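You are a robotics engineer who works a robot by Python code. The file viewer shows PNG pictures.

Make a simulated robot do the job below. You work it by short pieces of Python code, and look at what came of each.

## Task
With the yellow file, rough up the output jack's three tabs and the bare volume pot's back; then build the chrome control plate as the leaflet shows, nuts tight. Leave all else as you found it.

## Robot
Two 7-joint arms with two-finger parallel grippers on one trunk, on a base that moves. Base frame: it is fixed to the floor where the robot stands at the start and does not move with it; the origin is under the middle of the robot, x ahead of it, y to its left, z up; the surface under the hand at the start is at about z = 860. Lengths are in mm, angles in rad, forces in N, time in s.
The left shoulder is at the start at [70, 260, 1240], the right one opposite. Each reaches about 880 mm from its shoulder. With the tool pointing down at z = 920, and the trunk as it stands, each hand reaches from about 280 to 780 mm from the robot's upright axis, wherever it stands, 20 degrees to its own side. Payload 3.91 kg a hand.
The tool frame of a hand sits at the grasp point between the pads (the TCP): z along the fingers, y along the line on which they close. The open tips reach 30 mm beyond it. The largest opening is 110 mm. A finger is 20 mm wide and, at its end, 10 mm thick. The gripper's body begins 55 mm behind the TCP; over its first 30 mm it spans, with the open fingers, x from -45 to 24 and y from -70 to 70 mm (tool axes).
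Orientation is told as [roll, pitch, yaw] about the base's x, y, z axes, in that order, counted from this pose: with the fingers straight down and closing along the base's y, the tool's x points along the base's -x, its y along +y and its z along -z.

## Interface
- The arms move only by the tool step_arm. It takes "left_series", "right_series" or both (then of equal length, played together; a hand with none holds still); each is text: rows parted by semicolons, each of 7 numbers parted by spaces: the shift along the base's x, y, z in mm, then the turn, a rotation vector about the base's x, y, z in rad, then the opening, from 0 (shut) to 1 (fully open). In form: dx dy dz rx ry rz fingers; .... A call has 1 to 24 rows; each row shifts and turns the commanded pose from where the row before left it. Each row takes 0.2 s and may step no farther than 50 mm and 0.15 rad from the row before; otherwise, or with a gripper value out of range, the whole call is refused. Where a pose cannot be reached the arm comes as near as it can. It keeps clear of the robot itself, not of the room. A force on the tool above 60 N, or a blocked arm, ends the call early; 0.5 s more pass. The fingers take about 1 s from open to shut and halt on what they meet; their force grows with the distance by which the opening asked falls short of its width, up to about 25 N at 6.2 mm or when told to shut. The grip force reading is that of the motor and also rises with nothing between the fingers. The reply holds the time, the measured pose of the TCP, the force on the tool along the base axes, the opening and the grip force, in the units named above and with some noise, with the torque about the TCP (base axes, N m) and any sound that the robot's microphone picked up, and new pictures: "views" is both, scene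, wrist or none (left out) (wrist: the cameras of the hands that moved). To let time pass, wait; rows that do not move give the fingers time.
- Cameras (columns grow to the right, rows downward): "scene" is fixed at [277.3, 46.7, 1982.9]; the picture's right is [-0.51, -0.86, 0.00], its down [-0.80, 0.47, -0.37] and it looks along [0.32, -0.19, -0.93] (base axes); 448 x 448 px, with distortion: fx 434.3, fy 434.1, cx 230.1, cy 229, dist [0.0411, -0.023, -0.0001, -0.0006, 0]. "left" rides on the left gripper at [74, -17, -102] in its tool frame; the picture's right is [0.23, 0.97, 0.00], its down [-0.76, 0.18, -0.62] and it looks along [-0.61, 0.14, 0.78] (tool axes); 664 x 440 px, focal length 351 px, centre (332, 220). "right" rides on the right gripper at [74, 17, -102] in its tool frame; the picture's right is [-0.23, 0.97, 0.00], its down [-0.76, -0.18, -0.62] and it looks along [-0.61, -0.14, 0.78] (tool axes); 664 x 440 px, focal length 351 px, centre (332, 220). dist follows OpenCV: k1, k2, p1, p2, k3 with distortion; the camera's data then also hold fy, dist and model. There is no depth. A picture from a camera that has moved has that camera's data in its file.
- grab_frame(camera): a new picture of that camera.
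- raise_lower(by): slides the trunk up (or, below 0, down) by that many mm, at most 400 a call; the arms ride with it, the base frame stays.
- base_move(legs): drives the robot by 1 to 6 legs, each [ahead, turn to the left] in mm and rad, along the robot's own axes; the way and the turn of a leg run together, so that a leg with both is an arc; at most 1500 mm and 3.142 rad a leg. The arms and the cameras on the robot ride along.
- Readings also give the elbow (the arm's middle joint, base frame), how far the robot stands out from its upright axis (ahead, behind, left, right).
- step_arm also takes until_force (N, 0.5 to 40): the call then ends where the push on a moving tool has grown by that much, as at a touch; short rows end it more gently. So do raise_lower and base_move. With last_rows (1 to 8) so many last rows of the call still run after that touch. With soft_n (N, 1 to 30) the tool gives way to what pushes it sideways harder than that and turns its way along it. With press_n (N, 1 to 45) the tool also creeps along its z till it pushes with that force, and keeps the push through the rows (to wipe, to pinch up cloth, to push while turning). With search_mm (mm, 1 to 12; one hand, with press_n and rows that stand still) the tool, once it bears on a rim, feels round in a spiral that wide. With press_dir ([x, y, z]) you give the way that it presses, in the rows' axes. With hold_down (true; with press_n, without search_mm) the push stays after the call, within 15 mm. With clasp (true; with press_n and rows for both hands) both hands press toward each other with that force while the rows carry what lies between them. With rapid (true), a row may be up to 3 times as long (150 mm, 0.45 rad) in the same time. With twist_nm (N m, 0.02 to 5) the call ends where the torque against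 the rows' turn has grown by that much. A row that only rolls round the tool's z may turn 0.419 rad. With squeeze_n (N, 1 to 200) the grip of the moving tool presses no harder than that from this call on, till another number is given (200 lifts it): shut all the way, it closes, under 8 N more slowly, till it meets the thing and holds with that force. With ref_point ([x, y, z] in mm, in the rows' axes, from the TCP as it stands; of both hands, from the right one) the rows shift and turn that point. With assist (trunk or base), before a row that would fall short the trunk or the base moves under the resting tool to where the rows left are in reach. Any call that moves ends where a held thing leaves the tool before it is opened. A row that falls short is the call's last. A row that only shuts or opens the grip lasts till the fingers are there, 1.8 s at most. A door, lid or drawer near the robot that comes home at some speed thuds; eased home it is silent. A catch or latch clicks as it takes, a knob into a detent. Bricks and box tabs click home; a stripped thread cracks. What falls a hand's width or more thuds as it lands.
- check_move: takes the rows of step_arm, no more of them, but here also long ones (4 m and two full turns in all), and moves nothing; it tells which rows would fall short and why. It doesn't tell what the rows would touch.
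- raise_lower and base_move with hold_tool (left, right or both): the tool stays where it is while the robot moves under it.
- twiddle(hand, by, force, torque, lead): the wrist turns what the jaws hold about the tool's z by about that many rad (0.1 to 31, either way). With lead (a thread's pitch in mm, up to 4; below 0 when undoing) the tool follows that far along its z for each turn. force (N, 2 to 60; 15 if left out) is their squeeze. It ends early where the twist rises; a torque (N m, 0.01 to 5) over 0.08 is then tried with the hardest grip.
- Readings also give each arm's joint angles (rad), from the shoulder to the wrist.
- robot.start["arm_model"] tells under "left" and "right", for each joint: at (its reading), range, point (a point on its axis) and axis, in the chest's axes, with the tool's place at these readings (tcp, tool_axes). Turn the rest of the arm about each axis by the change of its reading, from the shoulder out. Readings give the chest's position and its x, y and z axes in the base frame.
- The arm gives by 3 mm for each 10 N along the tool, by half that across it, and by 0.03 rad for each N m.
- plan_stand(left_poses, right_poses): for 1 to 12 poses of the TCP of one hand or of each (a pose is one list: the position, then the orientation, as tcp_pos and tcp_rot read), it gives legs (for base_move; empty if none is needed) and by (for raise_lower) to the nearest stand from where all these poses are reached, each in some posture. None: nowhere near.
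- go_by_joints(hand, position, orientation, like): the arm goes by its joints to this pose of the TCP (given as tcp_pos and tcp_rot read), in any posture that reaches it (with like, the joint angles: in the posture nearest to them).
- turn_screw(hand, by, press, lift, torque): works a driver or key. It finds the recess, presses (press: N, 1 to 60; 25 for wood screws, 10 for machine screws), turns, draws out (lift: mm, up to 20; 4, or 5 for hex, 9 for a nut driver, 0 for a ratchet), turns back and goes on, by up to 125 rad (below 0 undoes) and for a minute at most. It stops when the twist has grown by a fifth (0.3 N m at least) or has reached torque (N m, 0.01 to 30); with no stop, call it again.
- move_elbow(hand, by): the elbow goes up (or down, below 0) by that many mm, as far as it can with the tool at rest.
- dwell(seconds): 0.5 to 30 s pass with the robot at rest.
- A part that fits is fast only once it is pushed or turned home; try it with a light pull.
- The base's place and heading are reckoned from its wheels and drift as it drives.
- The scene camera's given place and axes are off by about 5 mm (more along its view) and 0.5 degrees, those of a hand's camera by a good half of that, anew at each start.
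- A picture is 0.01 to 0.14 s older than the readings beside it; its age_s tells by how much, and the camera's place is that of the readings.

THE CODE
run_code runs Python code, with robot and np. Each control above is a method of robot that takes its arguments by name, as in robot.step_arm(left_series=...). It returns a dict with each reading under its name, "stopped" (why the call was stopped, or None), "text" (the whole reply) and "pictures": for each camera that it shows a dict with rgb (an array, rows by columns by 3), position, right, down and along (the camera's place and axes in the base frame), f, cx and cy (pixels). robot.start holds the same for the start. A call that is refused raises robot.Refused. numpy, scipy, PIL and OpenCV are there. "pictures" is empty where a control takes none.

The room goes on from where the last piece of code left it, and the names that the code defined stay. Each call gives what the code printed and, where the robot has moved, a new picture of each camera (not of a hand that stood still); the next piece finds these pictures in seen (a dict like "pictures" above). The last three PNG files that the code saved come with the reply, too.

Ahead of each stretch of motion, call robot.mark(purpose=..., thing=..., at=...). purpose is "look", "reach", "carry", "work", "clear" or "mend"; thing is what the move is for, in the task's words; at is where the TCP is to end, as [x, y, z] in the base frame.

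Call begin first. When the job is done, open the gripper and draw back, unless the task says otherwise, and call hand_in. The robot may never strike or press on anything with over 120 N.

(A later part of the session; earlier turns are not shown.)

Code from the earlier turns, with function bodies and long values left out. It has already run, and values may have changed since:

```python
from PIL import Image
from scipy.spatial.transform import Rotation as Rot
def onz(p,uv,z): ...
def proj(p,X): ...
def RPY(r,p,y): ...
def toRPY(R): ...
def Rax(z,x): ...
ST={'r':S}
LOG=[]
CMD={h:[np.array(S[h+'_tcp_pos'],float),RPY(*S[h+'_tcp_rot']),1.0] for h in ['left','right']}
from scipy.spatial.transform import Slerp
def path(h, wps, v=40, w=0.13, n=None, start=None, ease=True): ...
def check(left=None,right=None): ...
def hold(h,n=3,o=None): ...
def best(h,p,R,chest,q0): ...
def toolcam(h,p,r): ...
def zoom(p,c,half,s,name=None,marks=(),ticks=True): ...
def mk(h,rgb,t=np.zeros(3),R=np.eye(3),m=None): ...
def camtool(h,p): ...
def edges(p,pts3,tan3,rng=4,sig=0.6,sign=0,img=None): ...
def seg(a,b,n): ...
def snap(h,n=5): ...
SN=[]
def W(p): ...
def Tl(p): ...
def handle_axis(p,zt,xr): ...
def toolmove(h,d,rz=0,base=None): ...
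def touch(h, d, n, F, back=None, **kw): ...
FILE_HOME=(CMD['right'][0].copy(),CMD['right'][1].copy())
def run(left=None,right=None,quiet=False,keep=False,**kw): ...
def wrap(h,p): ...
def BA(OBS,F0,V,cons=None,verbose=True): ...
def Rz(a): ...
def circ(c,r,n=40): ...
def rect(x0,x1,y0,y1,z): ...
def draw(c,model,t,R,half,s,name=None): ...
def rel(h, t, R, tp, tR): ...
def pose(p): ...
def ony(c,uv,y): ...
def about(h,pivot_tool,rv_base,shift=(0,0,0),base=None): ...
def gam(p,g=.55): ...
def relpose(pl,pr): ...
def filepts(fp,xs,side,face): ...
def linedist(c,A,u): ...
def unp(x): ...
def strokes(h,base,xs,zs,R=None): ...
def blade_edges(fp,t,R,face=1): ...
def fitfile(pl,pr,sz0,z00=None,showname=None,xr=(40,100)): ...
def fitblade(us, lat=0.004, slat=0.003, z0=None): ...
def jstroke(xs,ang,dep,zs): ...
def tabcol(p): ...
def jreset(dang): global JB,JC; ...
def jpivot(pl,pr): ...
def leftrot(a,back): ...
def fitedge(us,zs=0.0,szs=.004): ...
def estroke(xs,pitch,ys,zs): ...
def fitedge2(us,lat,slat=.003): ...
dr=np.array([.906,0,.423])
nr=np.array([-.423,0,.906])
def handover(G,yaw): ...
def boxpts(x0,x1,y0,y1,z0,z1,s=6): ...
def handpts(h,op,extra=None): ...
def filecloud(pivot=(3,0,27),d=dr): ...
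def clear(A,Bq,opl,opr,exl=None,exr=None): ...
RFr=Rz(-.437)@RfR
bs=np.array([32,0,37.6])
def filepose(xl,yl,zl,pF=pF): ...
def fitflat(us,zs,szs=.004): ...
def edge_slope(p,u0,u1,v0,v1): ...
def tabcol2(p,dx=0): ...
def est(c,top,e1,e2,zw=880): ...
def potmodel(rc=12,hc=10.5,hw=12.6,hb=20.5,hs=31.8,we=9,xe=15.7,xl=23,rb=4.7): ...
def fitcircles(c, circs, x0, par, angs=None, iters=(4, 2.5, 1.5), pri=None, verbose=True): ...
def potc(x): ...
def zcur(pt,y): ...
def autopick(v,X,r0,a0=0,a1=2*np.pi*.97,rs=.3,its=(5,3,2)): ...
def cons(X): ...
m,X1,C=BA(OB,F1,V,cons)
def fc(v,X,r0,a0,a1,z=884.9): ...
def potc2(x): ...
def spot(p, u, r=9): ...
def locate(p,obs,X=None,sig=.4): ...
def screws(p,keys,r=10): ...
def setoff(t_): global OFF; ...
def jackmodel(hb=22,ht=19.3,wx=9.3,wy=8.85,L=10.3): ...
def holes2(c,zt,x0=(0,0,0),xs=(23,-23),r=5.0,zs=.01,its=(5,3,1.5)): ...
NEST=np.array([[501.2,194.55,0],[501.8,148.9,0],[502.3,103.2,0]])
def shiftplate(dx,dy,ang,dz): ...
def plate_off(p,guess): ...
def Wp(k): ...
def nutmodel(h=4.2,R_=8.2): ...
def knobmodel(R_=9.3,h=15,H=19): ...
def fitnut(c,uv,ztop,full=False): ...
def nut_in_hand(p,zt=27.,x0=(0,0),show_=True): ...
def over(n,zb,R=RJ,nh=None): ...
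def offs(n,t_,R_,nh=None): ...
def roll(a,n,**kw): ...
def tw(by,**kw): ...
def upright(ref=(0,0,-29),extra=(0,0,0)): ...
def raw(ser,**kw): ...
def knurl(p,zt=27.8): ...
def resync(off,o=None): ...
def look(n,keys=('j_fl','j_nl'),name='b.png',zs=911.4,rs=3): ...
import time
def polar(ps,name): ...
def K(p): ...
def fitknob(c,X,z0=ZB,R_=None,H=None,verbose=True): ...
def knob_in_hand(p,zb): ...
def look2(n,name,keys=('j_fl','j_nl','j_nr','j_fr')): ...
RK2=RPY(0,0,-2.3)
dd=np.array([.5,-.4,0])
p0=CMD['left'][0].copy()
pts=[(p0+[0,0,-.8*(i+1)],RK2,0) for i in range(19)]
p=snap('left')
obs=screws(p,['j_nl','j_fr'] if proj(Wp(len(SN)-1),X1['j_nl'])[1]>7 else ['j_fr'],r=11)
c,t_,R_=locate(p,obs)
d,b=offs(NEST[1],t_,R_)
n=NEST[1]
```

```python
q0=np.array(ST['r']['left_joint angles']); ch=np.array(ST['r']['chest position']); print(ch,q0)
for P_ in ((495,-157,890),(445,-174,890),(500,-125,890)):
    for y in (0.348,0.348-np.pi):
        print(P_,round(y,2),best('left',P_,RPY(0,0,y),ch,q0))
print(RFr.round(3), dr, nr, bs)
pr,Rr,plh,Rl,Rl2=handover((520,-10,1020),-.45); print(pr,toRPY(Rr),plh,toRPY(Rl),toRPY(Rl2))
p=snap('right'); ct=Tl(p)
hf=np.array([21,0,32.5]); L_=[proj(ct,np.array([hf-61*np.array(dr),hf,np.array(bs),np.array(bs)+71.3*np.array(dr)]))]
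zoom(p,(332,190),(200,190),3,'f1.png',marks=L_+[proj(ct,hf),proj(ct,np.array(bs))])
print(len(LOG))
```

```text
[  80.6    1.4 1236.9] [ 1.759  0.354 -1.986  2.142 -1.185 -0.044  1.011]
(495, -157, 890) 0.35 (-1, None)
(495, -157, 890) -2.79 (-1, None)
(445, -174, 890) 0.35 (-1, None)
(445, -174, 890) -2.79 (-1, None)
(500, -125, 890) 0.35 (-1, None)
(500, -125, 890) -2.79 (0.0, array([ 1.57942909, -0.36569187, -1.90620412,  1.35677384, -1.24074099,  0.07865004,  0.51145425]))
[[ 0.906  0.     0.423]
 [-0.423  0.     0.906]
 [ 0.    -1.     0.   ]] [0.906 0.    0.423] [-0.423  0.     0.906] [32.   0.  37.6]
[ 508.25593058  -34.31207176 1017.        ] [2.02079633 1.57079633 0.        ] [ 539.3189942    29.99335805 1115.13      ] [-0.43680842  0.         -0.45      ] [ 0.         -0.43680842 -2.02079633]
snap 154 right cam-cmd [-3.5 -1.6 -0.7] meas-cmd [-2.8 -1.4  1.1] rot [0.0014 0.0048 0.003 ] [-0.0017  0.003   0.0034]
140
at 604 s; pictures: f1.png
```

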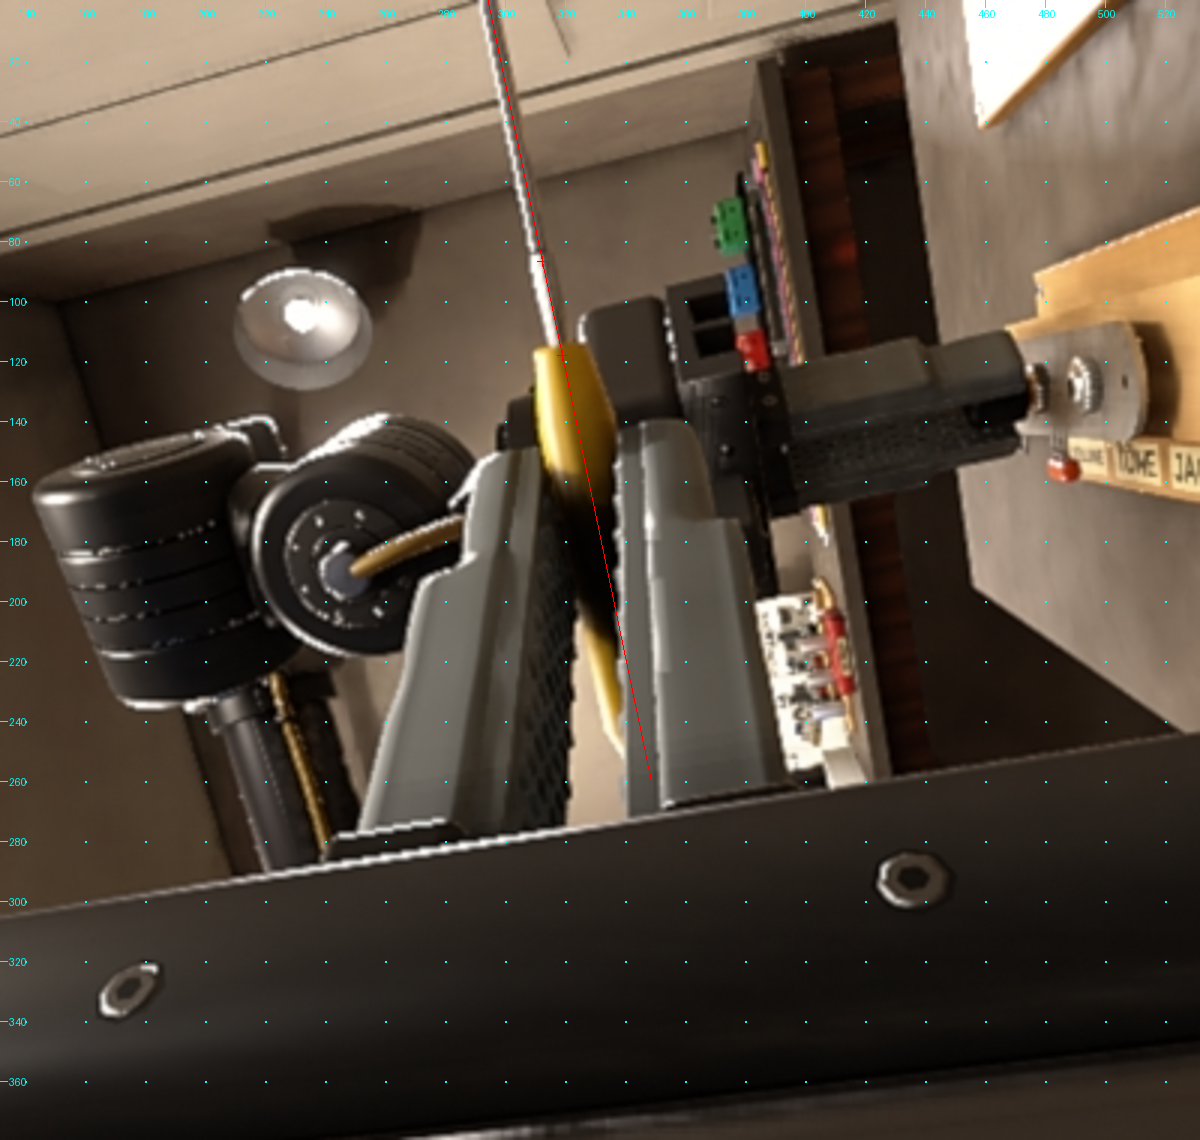

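```python
resync((-3.5,2.6,0.4),0); CMD['left'][1]=RK2
p0=CMD['left'][0].copy()
robot.mark(purpose='clear',thing='second knob',at=(p0+[-3.5,2.6,70]).tolist())
up=[(p0+[0,0,.3],RK2,.26),(p0+[0,0,1],RK2,.26)]+path('left',[(p0+[0,0,24],RK2,.27),(p0+[3,-4,70],RK2,.27)],v=18,start=(p0+[0,0,1],RK2,.26))
r=run(left=up)
p=snap('left'); q=snap('right')
Image.fromarray(p['rgb']).resize((1328,880),Image.BICUBIC).save('f2.png'); zoom(gam(q,.8),(480,125),(70,55),9,'f3.png')
# plan
d_=np.array(dr); tip=np.array(bs)+71.3*d_
dw=Rr@d_; plh=pr+Rr@(tip+3*d_); 
d2=np.array([1,0,.04]); d2/=np.linalg.norm(d2); hf2=np.array([22,0,26.4])
pl2=pr+Rr@(hf2+86.4*d2); Rl3=Rax(-(Rr@d2),Rz(-.45)@[-1,0,0])
ch=np.array(r['chest position']); q0=np.array(r['left_joint angles'])
for nm,P_,Q_ in (('pre',plh+42*dw,Rl2),('pinch',plh,Rl2),('rolled',pl2,Rl3),('off',pl2+[0,0,45],Rl3)): print(nm,P_.round(1),np.round(toRPY(Q_),2),best('left',P_,Q_,ch,q0))
time.sleep(.3)
```

```text
left pos [502.4, 144.4, 1006.1] rot [0.006, 0.005, -2.306] F [-0.4, -0.5, -0.5] T [-0.01, 0.02, -0.01] open 29.6 gf 0.1
['clock: 606.1', "left joints allow a turn about the tool's z of: [4.014, -1.92]"] stopped None
snap 155 left cam-cmd [-3.3  1.8  2.6] meas-cmd [-5.   2.6  1.4] rot [-0.0008 -0.0098 -0.0051] [-0.0003 -0.0078 -0.006 ]
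snap 156 right cam-cmd [-3.4 -1.5 -0.8] meas-cmd [-2.7 -1.3  1. ] rot [0.0013 0.005  0.003 ] [-0.0017  0.003   0.0034]
pre [ 546.    43.8 1154.4] [ 0.   -0.44 -2.02] (0.4, array([ 2.01737222,  0.36900376, -1.69800442,  1.80602888, -1.06607974,  0.62076381,  1.19660604]))
pinch [ 538.3   27.8 1116.3] [ 0.   -0.44 -2.02] (0.4, array([ 1.94276305,  0.34035414, -1.70389328,  1.8437394 , -1.03281153,  0.52126583,  1.2316892 ]))
rolled [ 521.2   -7.4 1125.3] [-0.04  0.   -0.45] (0.1, array([ 2.03739572,  0.03017985, -1.65301332,  1.76477189, -1.36608   ,  0.45427114,  2.89123087]))
off [ 521.2   -7.4 1170.3] [-0.04  0.   -0.45] (0.1, array([ 2.14457339,  0.02964202, -1.65698864,  1.71706487, -1.36607993,  0.56863513,  2.85275229]))
at 606 s; pictures: scene, left, f2.png, f3.png
```

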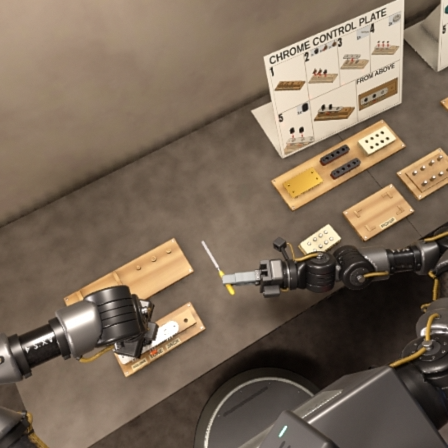

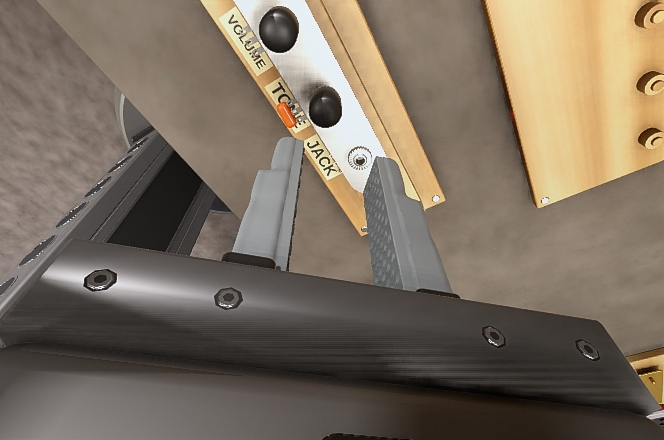

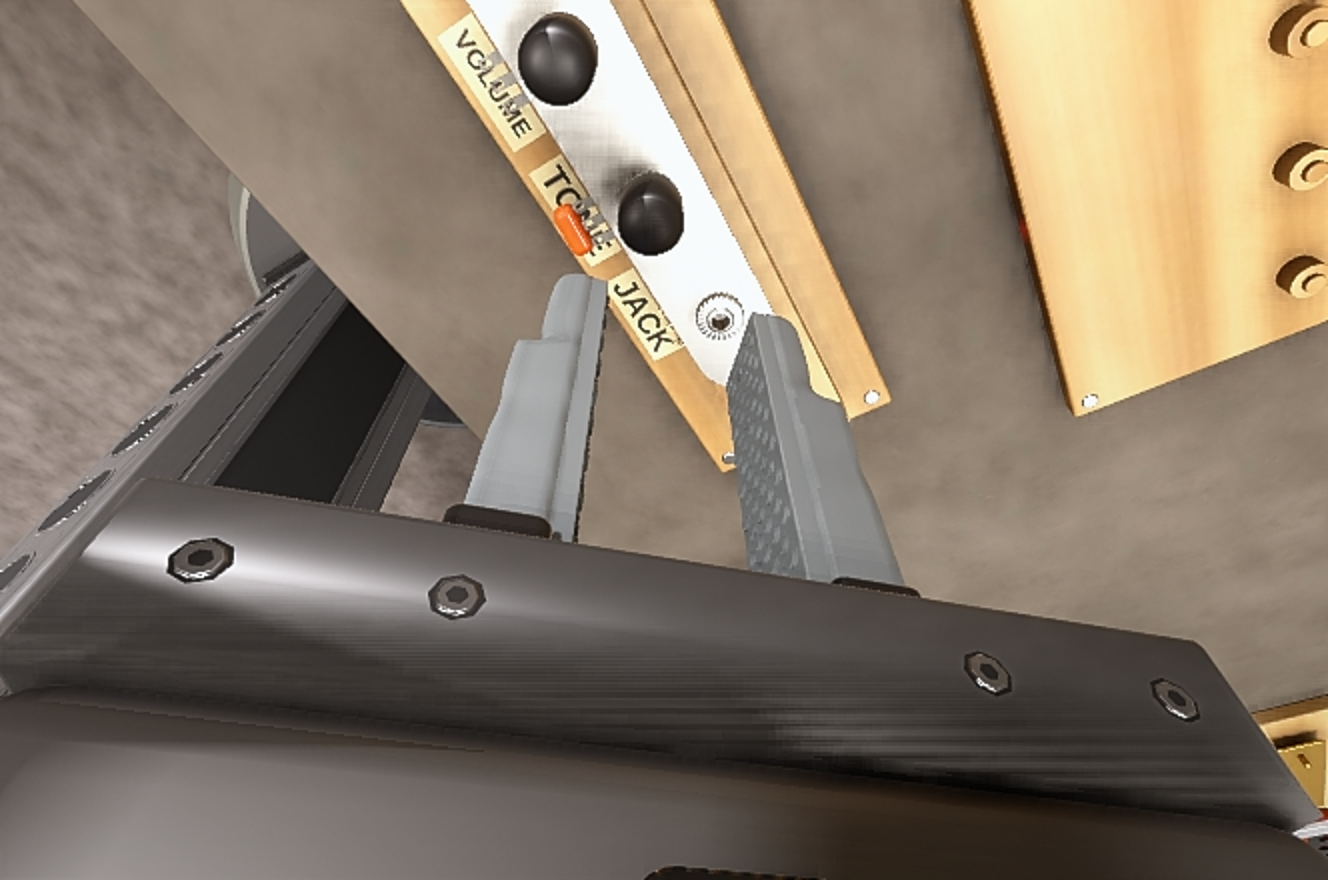

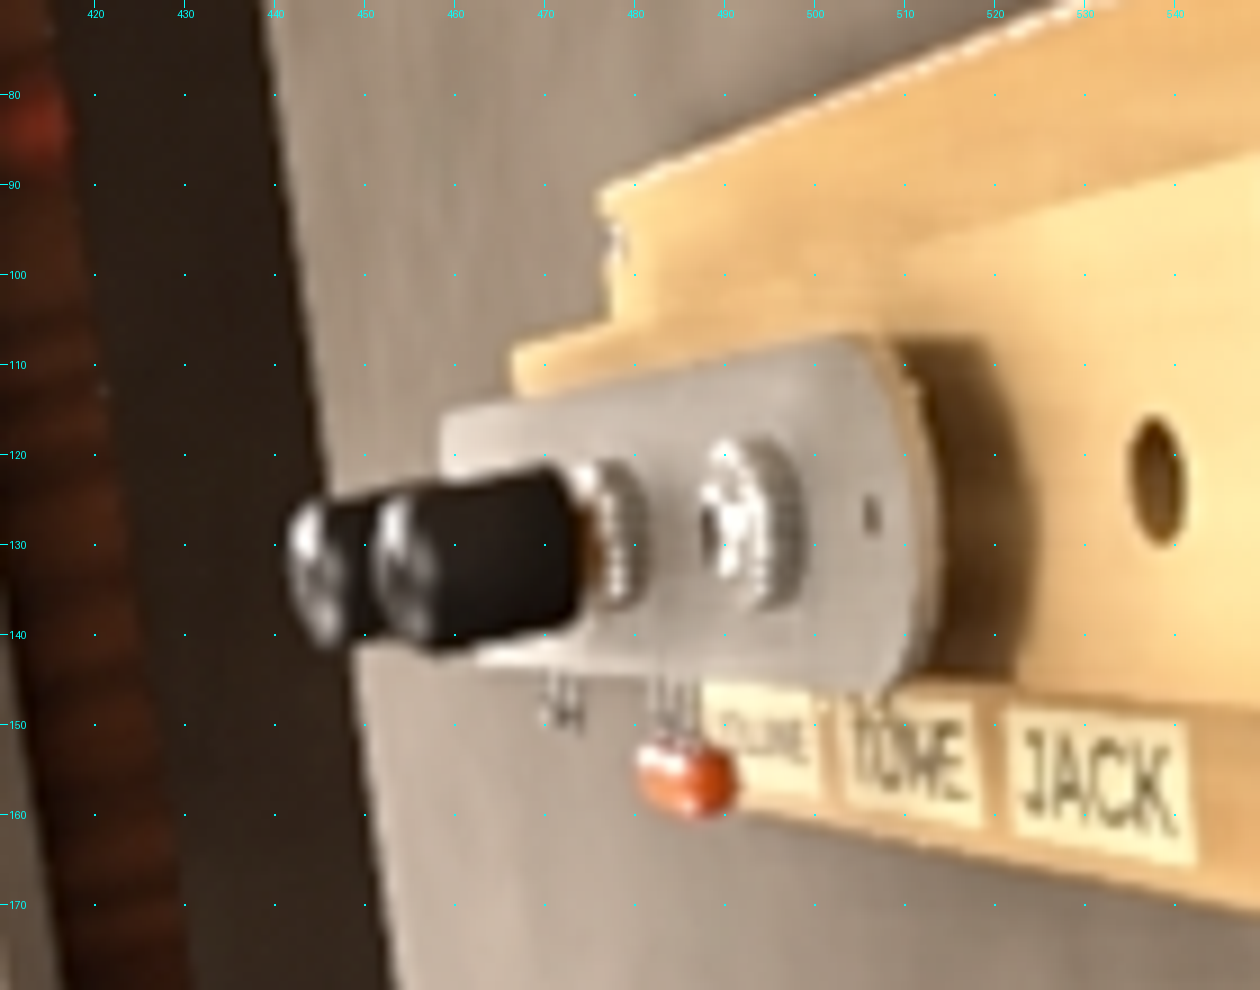

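```python
OL=np.array([-4.3,2.3,1.5]); OR=np.array([-3,-1.4,.1])
pre=plh+42*dw
N=17
A=path('left',[((525,125,1120),RPY(0,-.2,-2.15),.2),(pre+14*dw+[3,10,0]-OL,Rl2,.17),(pre-OL,Rl2,.17)],n=N)
Bq=path('right',[(pr-OR,Rr,0)],n=N)
print(len(A),len(Bq))
exr=np.array([21,0,32.5])+np.linspace(-61,83.4,50)[:,None]*d_
clear(A,Bq,20,9,exr=exr); check(left=A,right=Bq)
Rr2=Rr@Rot.from_rotvec([0,-(np.arctan2(.423,.906)-.04),0]).as_matrix(); hfw=pr+Rr@np.array([21,0,32.5]); pr2=hfw-Rr2@hf2
print(pr2,Rr2@d2,dw); qr=np.array(r['right_joint angles'])
for P_,Q_ in ((pr,Rr),(pr2,Rr2),FILE_HOME): print(best('right',P_,Q_,ch,qr))
print(best('left',plh,Rl,ch,q0))
```

```text
17 17
gap [126, 130, 137, 144, 147, 145, 140, 135, 130, 122, 101, 79, 57, 41, 32, 22, 14] lowest [982 935]
every row is in reach
[ 508.10317688  -34.62829595 1027.91240391] [0.18400364 0.3809165  0.90611549] [0.18399042 0.38088912 0.906     ]
(0.2, array([ 0.62559688,  0.76939711, -1.26466   ,  2.25550491,  0.08952813, -0.22255178, -2.34131973]))
(0.1, array([ 1.00187569,  0.75353997, -1.2995446 ,  2.38262921, -0.45551169, -0.57778787, -1.76984159]))
(0.3, array([ 1.64681176,  0.37169451, -2.0330778 ,  2.16571409, -1.16607994, -0.17725509, -0.17604248]))
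(0.2, array([ 1.81317055,  0.33741716, -1.49548764,  1.81882051, -1.24988425,  0.46007734,  2.74779746]))
at 606 s; pictures: scene
```

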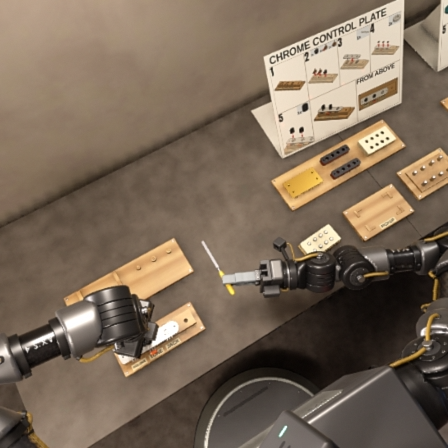

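```python
robot.mark(purpose='carry',thing='yellow file',at=pr.tolist())
r=run(left=A+[A[-1]],right=Bq+[Bq[-1]])
pl_=snap('left'); pr_=snap('right')
tr,Rrl=relpose(pl_,pr_); F=lambda X:(np.array(X,float)@Rrl.T+tr)
print('tip in left',F(tip).round(1),'dir',(Rrl@d_).round(3),'flat normal',(Rrl@[0,1,0]).round(3))
cl_=Tl(pl_); n_=np.array(nr)
mk_=[proj(cl_,F([np.array(bs)+2.82*n_,tip+2.82*n_,tip-2.82*n_,np.array(bs)-2.82*n_,np.array(bs)+2.82*n_])),proj(cl_,F([21,0,32.5]))]
zoom(pl_,(335,125),(90,75),6,'f4.png',marks=mk_)
Image.fromarray(pr_['rgb']).resize((1328,880),Image.BICUBIC).save('f5.png'); time.sleep(.3)
```

```text
left pos [546.5, 46.1, 1153.3] rot [0.006, -0.429, -2.025] F [-0.3, 0.8, -0.1] T [0.02, 0.07, 0.0] open 19.3 gf 0.1
right pos [508.9, -34.4, 1015.2] rot [-0.364, 1.57, -2.384] F [0.0, -0.6, -0.8] T [0.0, -0.04, 0.02] open 9.0 gf 25.4
['clock: 610.0', "left joints allow a turn about the tool's z of: [4.363, -1.745]", "right joints allow a turn about the tool's z of: [5.236, -0.524]"] stopped None
snap 157 left cam-cmd [-2.8  4.5  1.2] meas-cmd [-3.8  4.6  0.4] rot [ 0.0052 -0.0074  0.0002] [ 0.0046 -0.0083 -0.0017]
snap 158 right cam-cmd [-2.5 -2.  -2.1] meas-cmd [-2.4 -1.5 -1.7] rot [-0.0022  0.0011  0.0019] [-0.0005  0.0006  0.0008]
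tip in left [-1.9  0.5 47.3] dir [ 0.009  0.004 -1.   ] flat normal [0.004 1.    0.004]
at 610 s; pictures: scene, right, left, f4.png, f5.png
```

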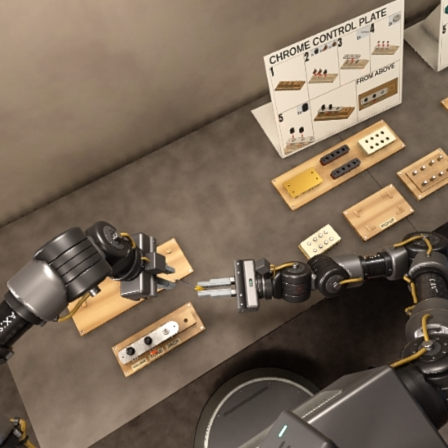

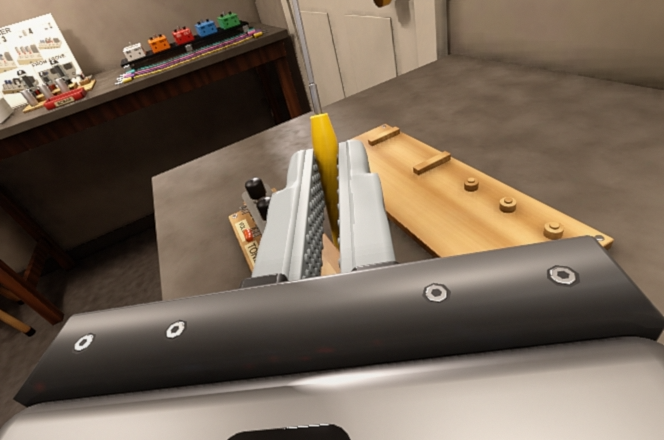

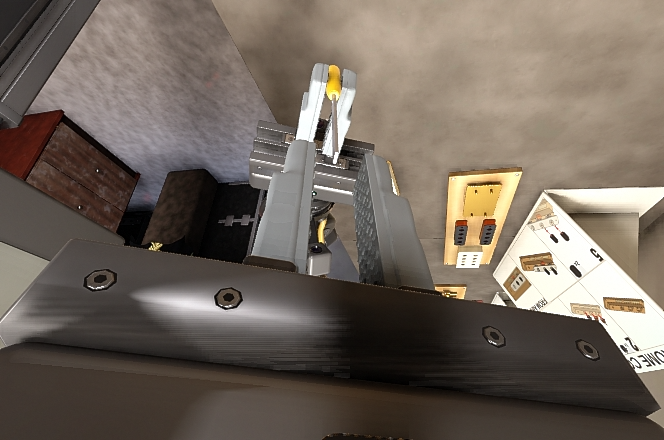

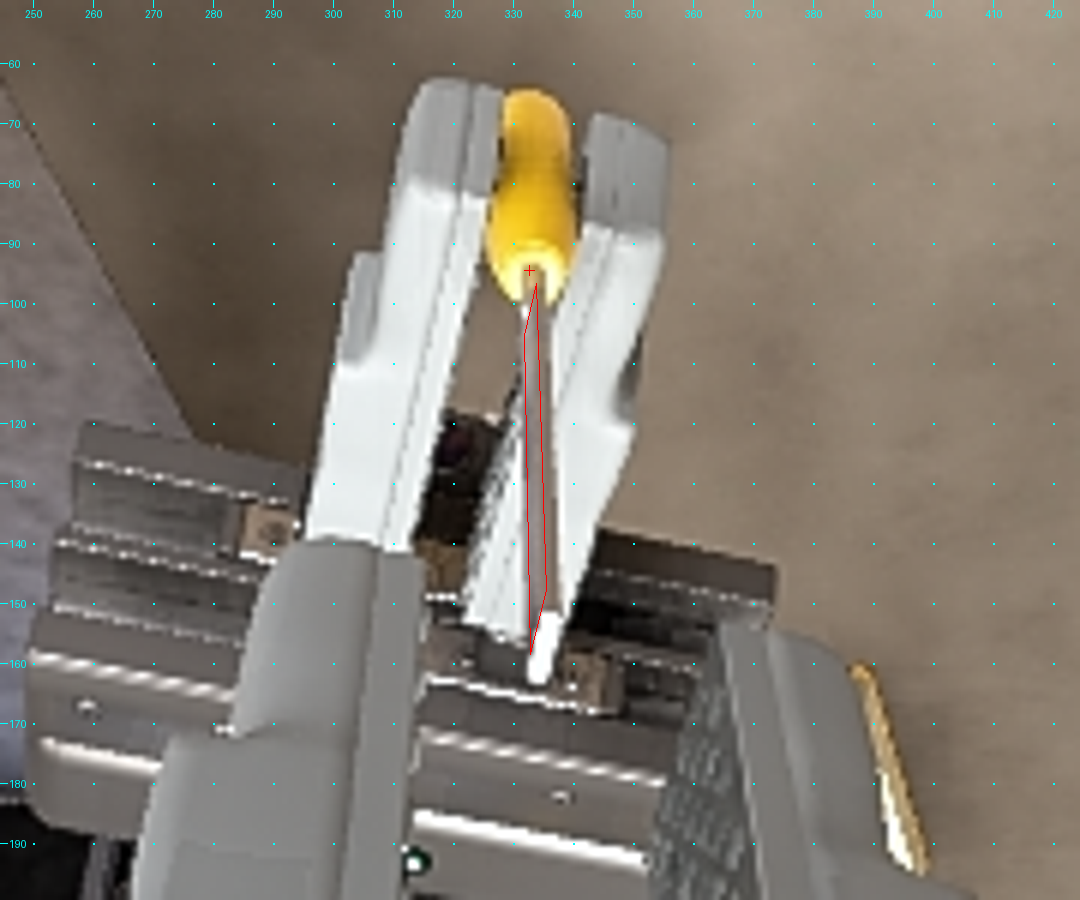

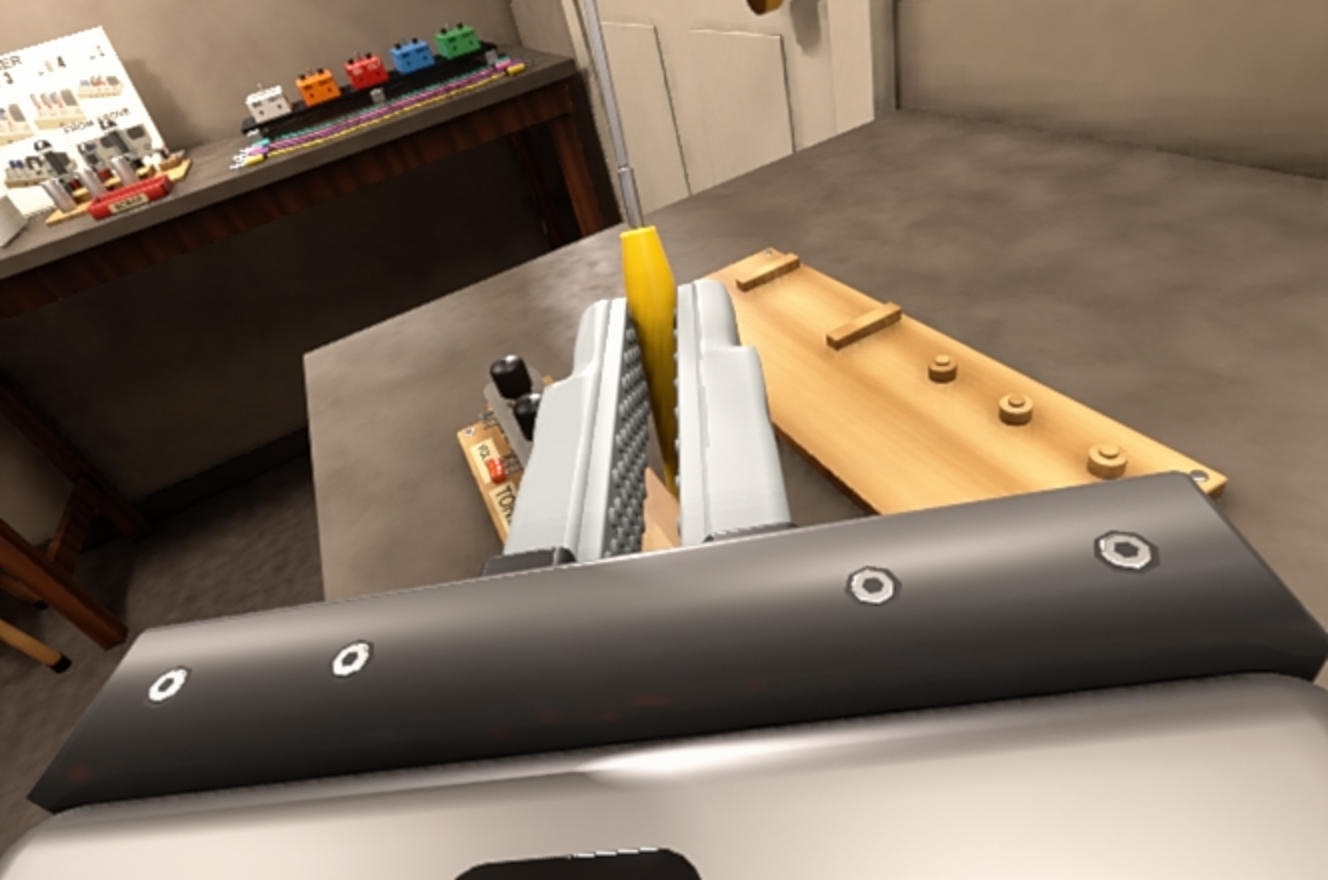

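```python
robot.mark(purpose='reach',thing='yellow file',at=plh.tolist())
p0=CMD['left'][0].copy()
pts=path('left',[(p0+Rl2@[-3.2,.8,14],Rl2,.15),(p0+Rl2@[-3.2,.8,43],Rl2,.12)],v=12)
r=run(left=pts+[pts[-1]])
pl_=snap('left'); pr_=snap('right')
tr,Rrl=relpose(pl_,pr_); F=lambda X:(np.array(X,float)@Rrl.T+tr)
print('tip in left',F(tip).round(1),'handle front',F([21,0,32.5]).round(1))
cl_=Tl(pl_)
mk_=[proj(cl_,F([np.array(bs)+2.82*n_,tip+2.82*n_,tip-2.82*n_,np.array(bs)-2.82*n_,np.array(bs)+2.82*n_])),proj(cl_,F([21,0,32.5]))]
zoom(pl_,(335,150),(90,85),6,'f6.png',marks=mk_); time.sleep(.3)
```

```text
left pos [539.0, 23.9, 1114.3] rot [0.005, -0.429, -2.025] F [-0.5, 0.1, 0.7] T [-0.01, -0.01, 0.0] open 13.5 gf 0.1
['clock: 612.0', "left joints allow a turn about the tool's z of: [4.363, -1.745]"] stopped None
snap 159 left cam-cmd [-1.4  2.9  0.5] meas-cmd [-2.9  1.7 -1. ] rot [ 0.0045 -0.0089 -0.0006] [ 0.005  -0.0075 -0.0021]
snap 160 right cam-cmd [-2.5 -2.1 -2. ] meas-cmd [-2.3 -1.6 -1.7] rot [-0.0015  0.0024  0.002 ] [-0.0007  0.0027 -0.0012]
tip in left [ 2.6 -1.9  2.7] handle front [ 1.7 -2.3 86.1]
at 612 s; pictures: scene, right, left, f6.png
```

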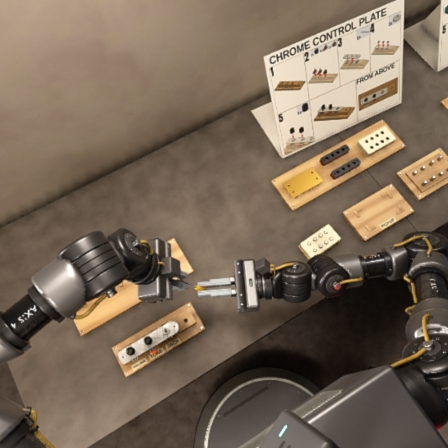

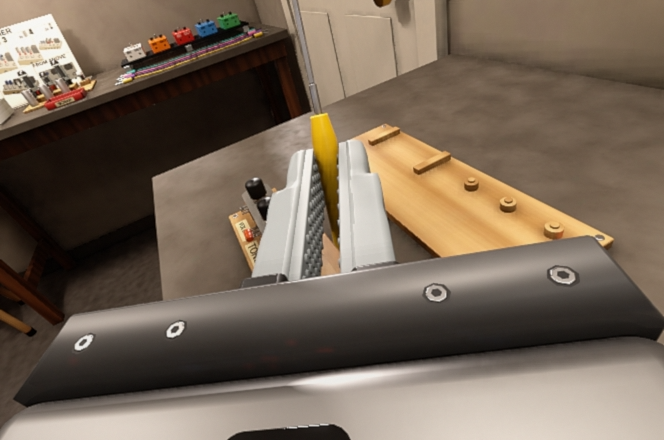

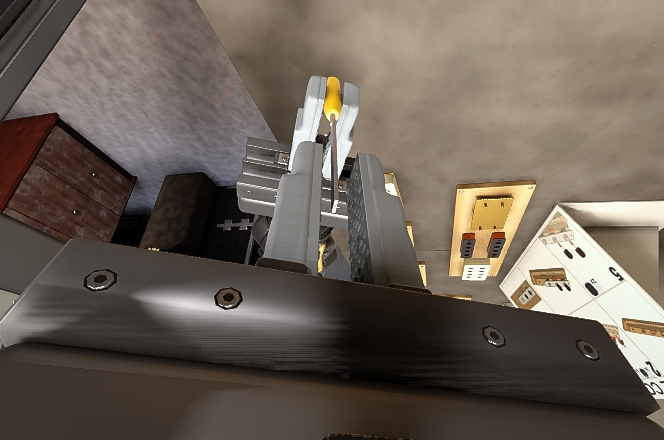

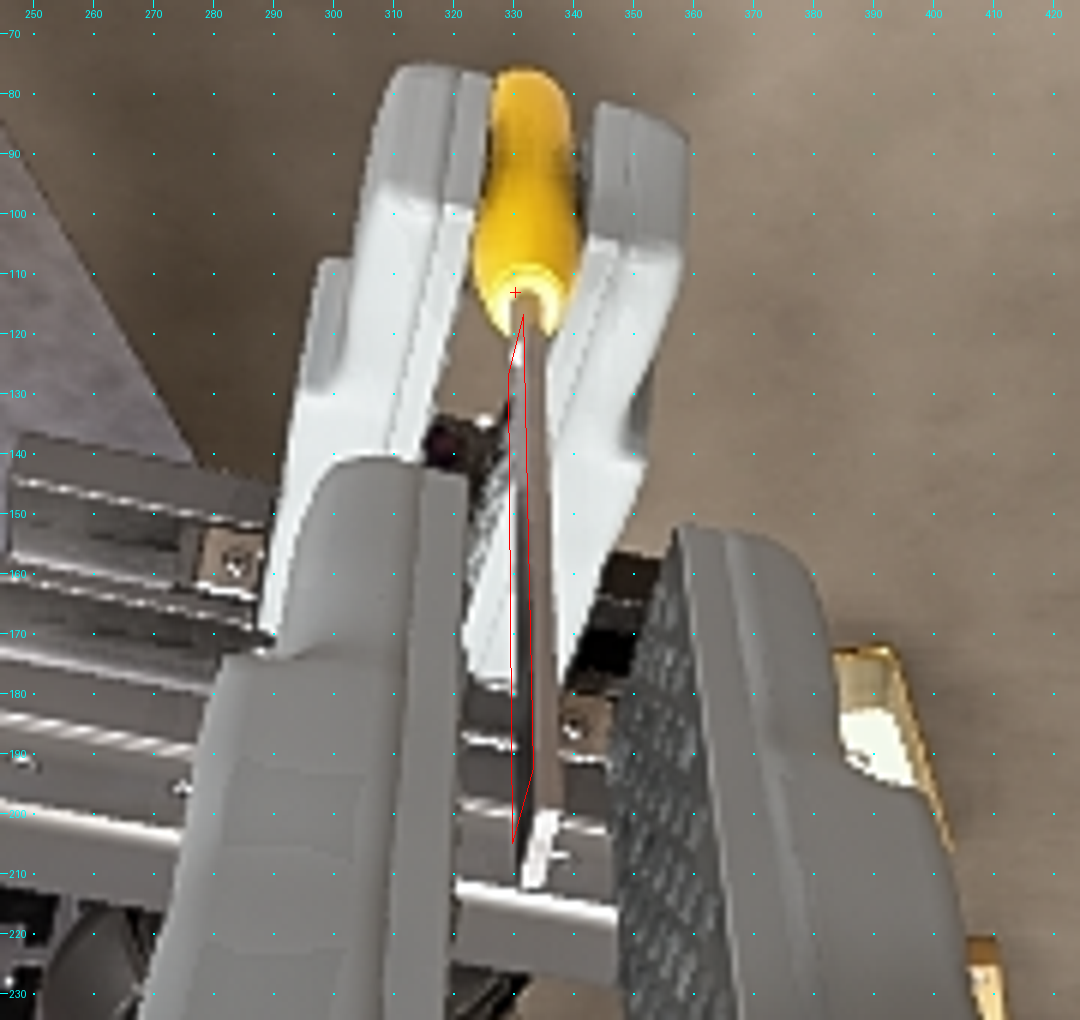

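```python
print(onz(cl_,(334.3,206),2.7),onz(cl_,(332,114.5),86.1))
robot.mark(purpose='work',thing='yellow file',at=plh.tolist())
r=run(left=hold('left',2,0.0),squeeze_n=200)
assert r['left_opening']<3
p0r=CMD['right'][0].copy()
r=run(right=hold('right',3,.25),quiet=True)
N=14
A=path('left',[(CMD['left'][0],Rl,0)],n=N)
# right turns about the handle's front
Bq=[]
for s_ in np.cumsum(np.r_[.45,.85,np.ones(N-4),.85,.45])/(N-1.4):
    Q_=Rr@Rot.from_rotvec([0,-(np.arctan2(.423,.906)-.04)*s_,0]).as_matrix(); h_=np.array([21,0,32.5])*(1-s_)+hf2*s_
    Bq.append((p0r+Rr@[21,0,32.5]-Q_@h_,Q_,.25))
print(len(A),len(Bq)); clear(A,Bq,2,27); check(left=A,right=Bq)
```

```text
[-0.35649983 -0.19864834  2.7       ] [ 1.28174883 -1.30953152 86.1       ]
left pos [538.5, 24.1, 1114.3] rot [0.003, -0.429, -2.025] F [-1.3, 0.4, -0.1] T [0.08, 0.08, 0.01] open 1.1 gf 24.9
['clock: 612.8', "left joints allow a turn about the tool's z of: [4.363, -1.745]"] stopped None
14 14
gap [63, 63, 63, 63, 63, 64, 64, 64, 64, 64, 64, 64, 64, 64] lowest [1081  968]
every row is in reach
at 614 s; pictures: scene, right, left
```

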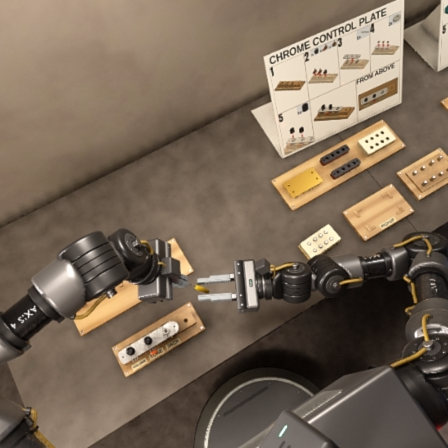

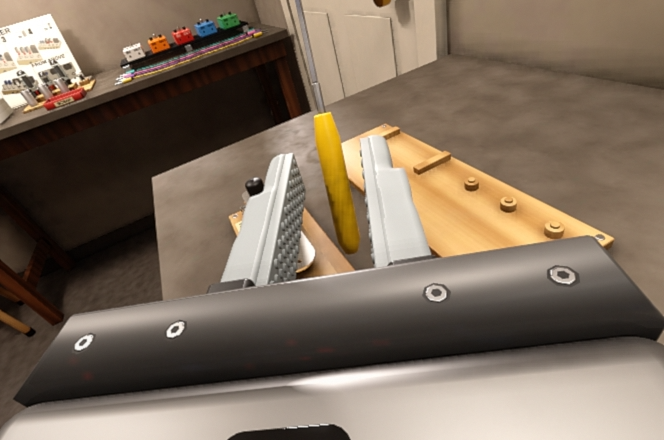

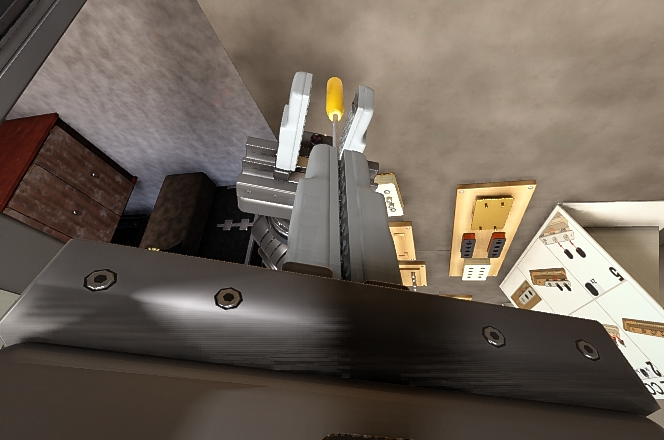

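```python
r=run(left=A+[A[-1]],right=Bq+[Bq[-1]])
pl_=snap('left'); pr_=snap('right')
tr,Rrl=relpose(pl_,pr_)
cl_=Tl(pl_); cr_=Tl(pr_)
Image.fromarray(pl_['rgb']).crop((200,20,480,240)).resize((1120,880),Image.BICUBIC).save('f7.png')
G_=lambda X:(np.array(X,float)-tr)@Rrl
hfl=np.array([1.2,0,86.1]); hrl=np.array([2.3,0,147]); print('front in right',G_(hfl).round(1),'rear',G_(hrl).round(1))
zoom(pr_,(335,150),(100,130),4,'f8.png',marks=[proj(cr_,G_(hfl)),proj(cr_,G_(hrl))]); time.sleep(.3)
```

```text
left pos [537.6, 26.3, 1115.7] rot [-0.43, 0.002, -0.455] F [-0.6, -0.7, -0.7] T [-0.03, -0.04, 0.02] open 1.1 gf 25.0
right pos [507.2, -32.2, 1027.2] rot [-0.001, 1.171, -2.031] F [0.8, 0.3, 0.5] T [-0.02, 0.02, 0.01] open 26.9 gf 0.1
['clock: 617.7', "left joints allow a turn about the tool's z of: [5.934, -0.175]", "right joints allow a turn about the tool's z of: [4.712, -1.222]"] stopped None
snap 161 left cam-cmd [-2.8  4.   0.8] meas-cmd [-4.3  4.1  0.4] rot [ 0.0094 -0.0021 -0.0072] [ 0.007  -0.0012 -0.005 ]
snap 162 right cam-cmd [-3.  -1.2 -2.3] meas-cmd [-3.9  1.  -0.6] rot [-0.0025  0.0037 -0.0095] [-0.0025  0.0017 -0.0093]
front in right [22.5 -0.2 24.4] rear [-38.4  -1.2  22.6]
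at 618 s; pictures: scene, right, left, f7.png, f8.png
```

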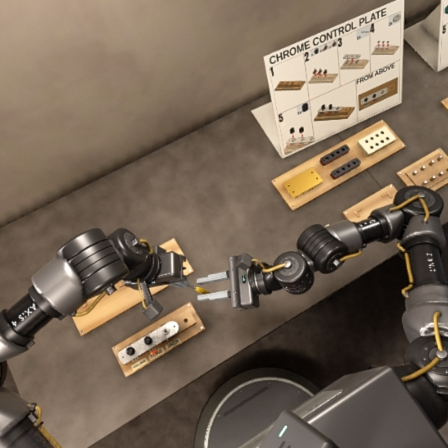

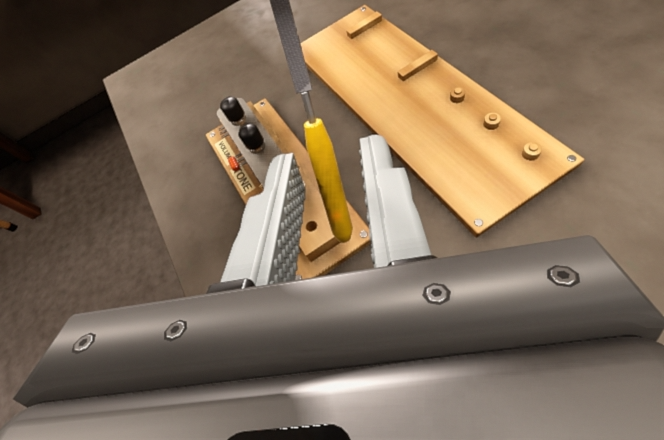

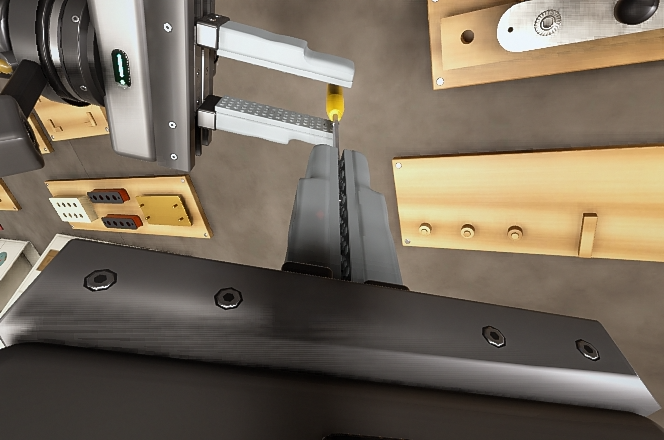

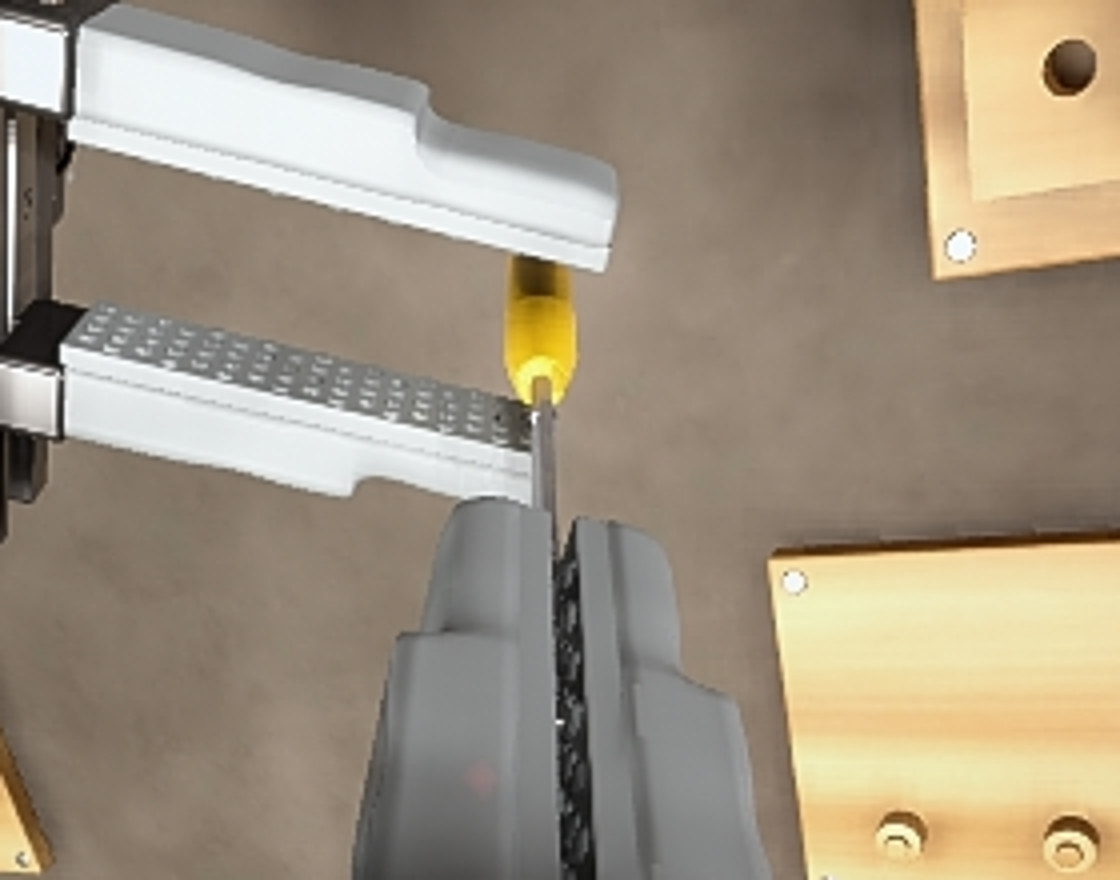

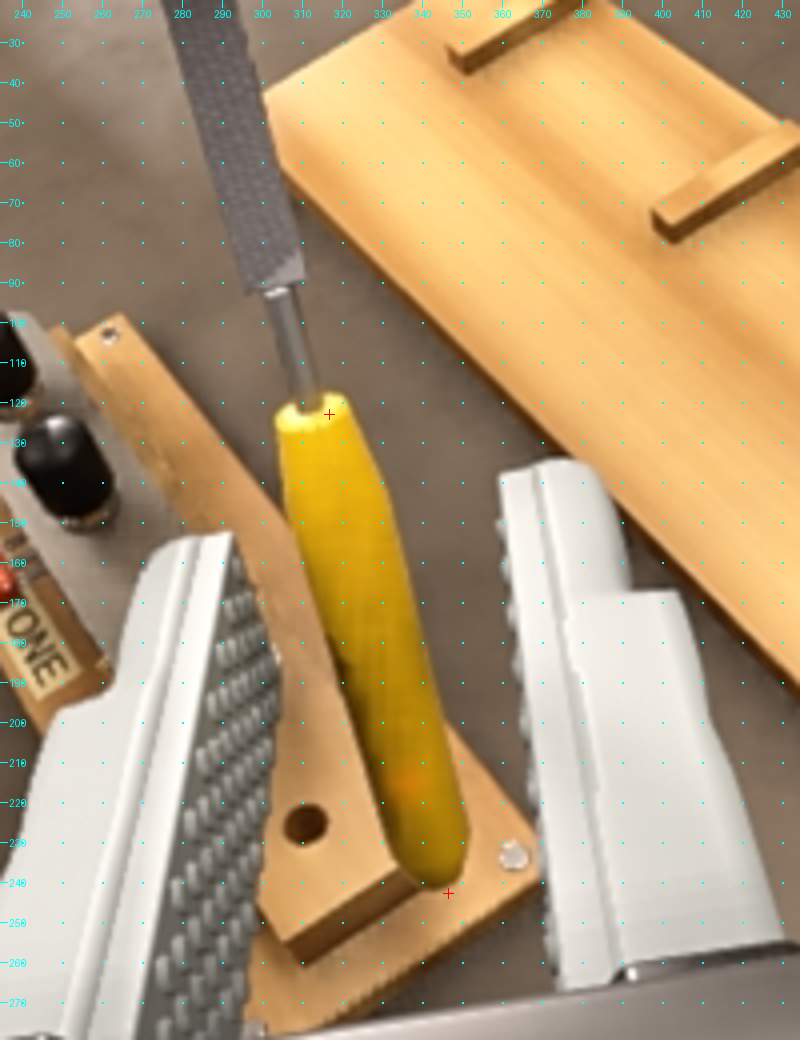

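```python
F=lambda X:(np.array(X,float)@Rrl.T+tr)
for s in (1,-1): print(s,proj(cl_,F([10,s*13.9,30])).round(1))
# correct the relative pose by the near finger's tip corner seen at (351.3,87.4)
cand=[F([10,s*13.9,30]) for s in (1,-1)]; X=min(cand,key=lambda X:np.linalg.norm(proj(cl_,X)-[351.3,87.4]))
e=onz(cl_,(351.3,87.4),X[2])-X; print('corr',e.round(2))
hfl=onz(cl_,(335.2,113.6),86.1); print(hfl, ((hfl-tr-e)@Rrl).round(1), onz(cr_,(312.3,122.3),24.5).round(1), onz(cr_,(341.5,234),23).round(1))
```

```text
1 [338.3 131.3]
-1 [350.3  85.9]
corr [-0.64  0.78  0.  ]
[ 2.18141069  0.29759361 86.1       ] [22.5 -1.8 23.9] [23.1 -1.8 24.5] [-32.7  -2.5  23. ]
at 618 s; pictures: none, as the robot has not moved
```

```python
pq,Rq,_=CMD['right']; p1=pq+Rq@[0,-2,-1.5]
r=run(right=[(p1,Rq,.2),(p1,Rq,.14),(p1,Rq,0),(p1,Rq,0),(p1,Rq,0)],squeeze_n=200)
assert 7<r['right_opening']<11.5
robot.mark(purpose='clear',thing='yellow file',at=(plh+45*dw).tolist())
p0=CMD['left'][0].copy()
r=run(left=hold('left',2,.16)+path('left',[(p0+45*dw,Rl,.2),(p0+[10,130,70],RPY(-.15,0,-.6),.3)],v=28,start=(p0,Rl,.16)))
pr_=snap('right'); cr_=Tl(pr_)
print(onz(cr_,(312.3,122.3),25.5).round(1))
zoom(pr_,(335,150),(100,130),4,'f9.png',marks=[proj(cr_,np.array([hf2-58*d2,hf2,hf2+60*d2])),proj(cr_,hf2)])
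ph,Rh=FILE_HOME
Bq=path('right',[((492,-105,1000),Slerp([0,1],Rot.from_matrix([Rq,Rh]))(.6).as_matrix(),0),(ph+[0,0,45],Rh,0),(ph+[0,0,12],Rh,0)],v=32)
clear([CMD['left']],Bq,30,9,exr=hf2+np.linspace(-58,84,50)[:,None]*d2); check(right=Bq); time.sleep(.3)
```

```text
right pos [506.4, -35.3, 1027.0] rot [-0.004, 1.17, -2.026] F [-0.9, 0.7, -0.2] T [-0.01, 0.01, -0.04] open 8.9 gf 25.0
['clock: 619.2', "right joints allow a turn about the tool's z of: [4.712, -1.222]"] stopped None
left pos [550.4, 154.5, 1185.1] rot [-0.146, 0.006, -0.605] F [0.5, 0.1, 0.4] T [0.0, 0.02, -0.01] open 32.9 gf 0.1
['clock: 622.8', "left joints allow a turn about the tool's z of: [5.585, -0.524]"] stopped None
snap 163 right cam-cmd [-2.4 -2.5 -1.7] meas-cmd [-2.5 -1.7 -1.5] rot [-0.0032  0.0011 -0.    ] [-0.0034  0.0021 -0.0023]
[22.7 -1.9 25.5]
gap [108, 116, 129, 144, 162, 182, 194, 198, 209, 214, 208, 202, 209, 217] lowest [1151  871]
every row is in reach
at 623 s; pictures: scene, right, left, f9.png
```

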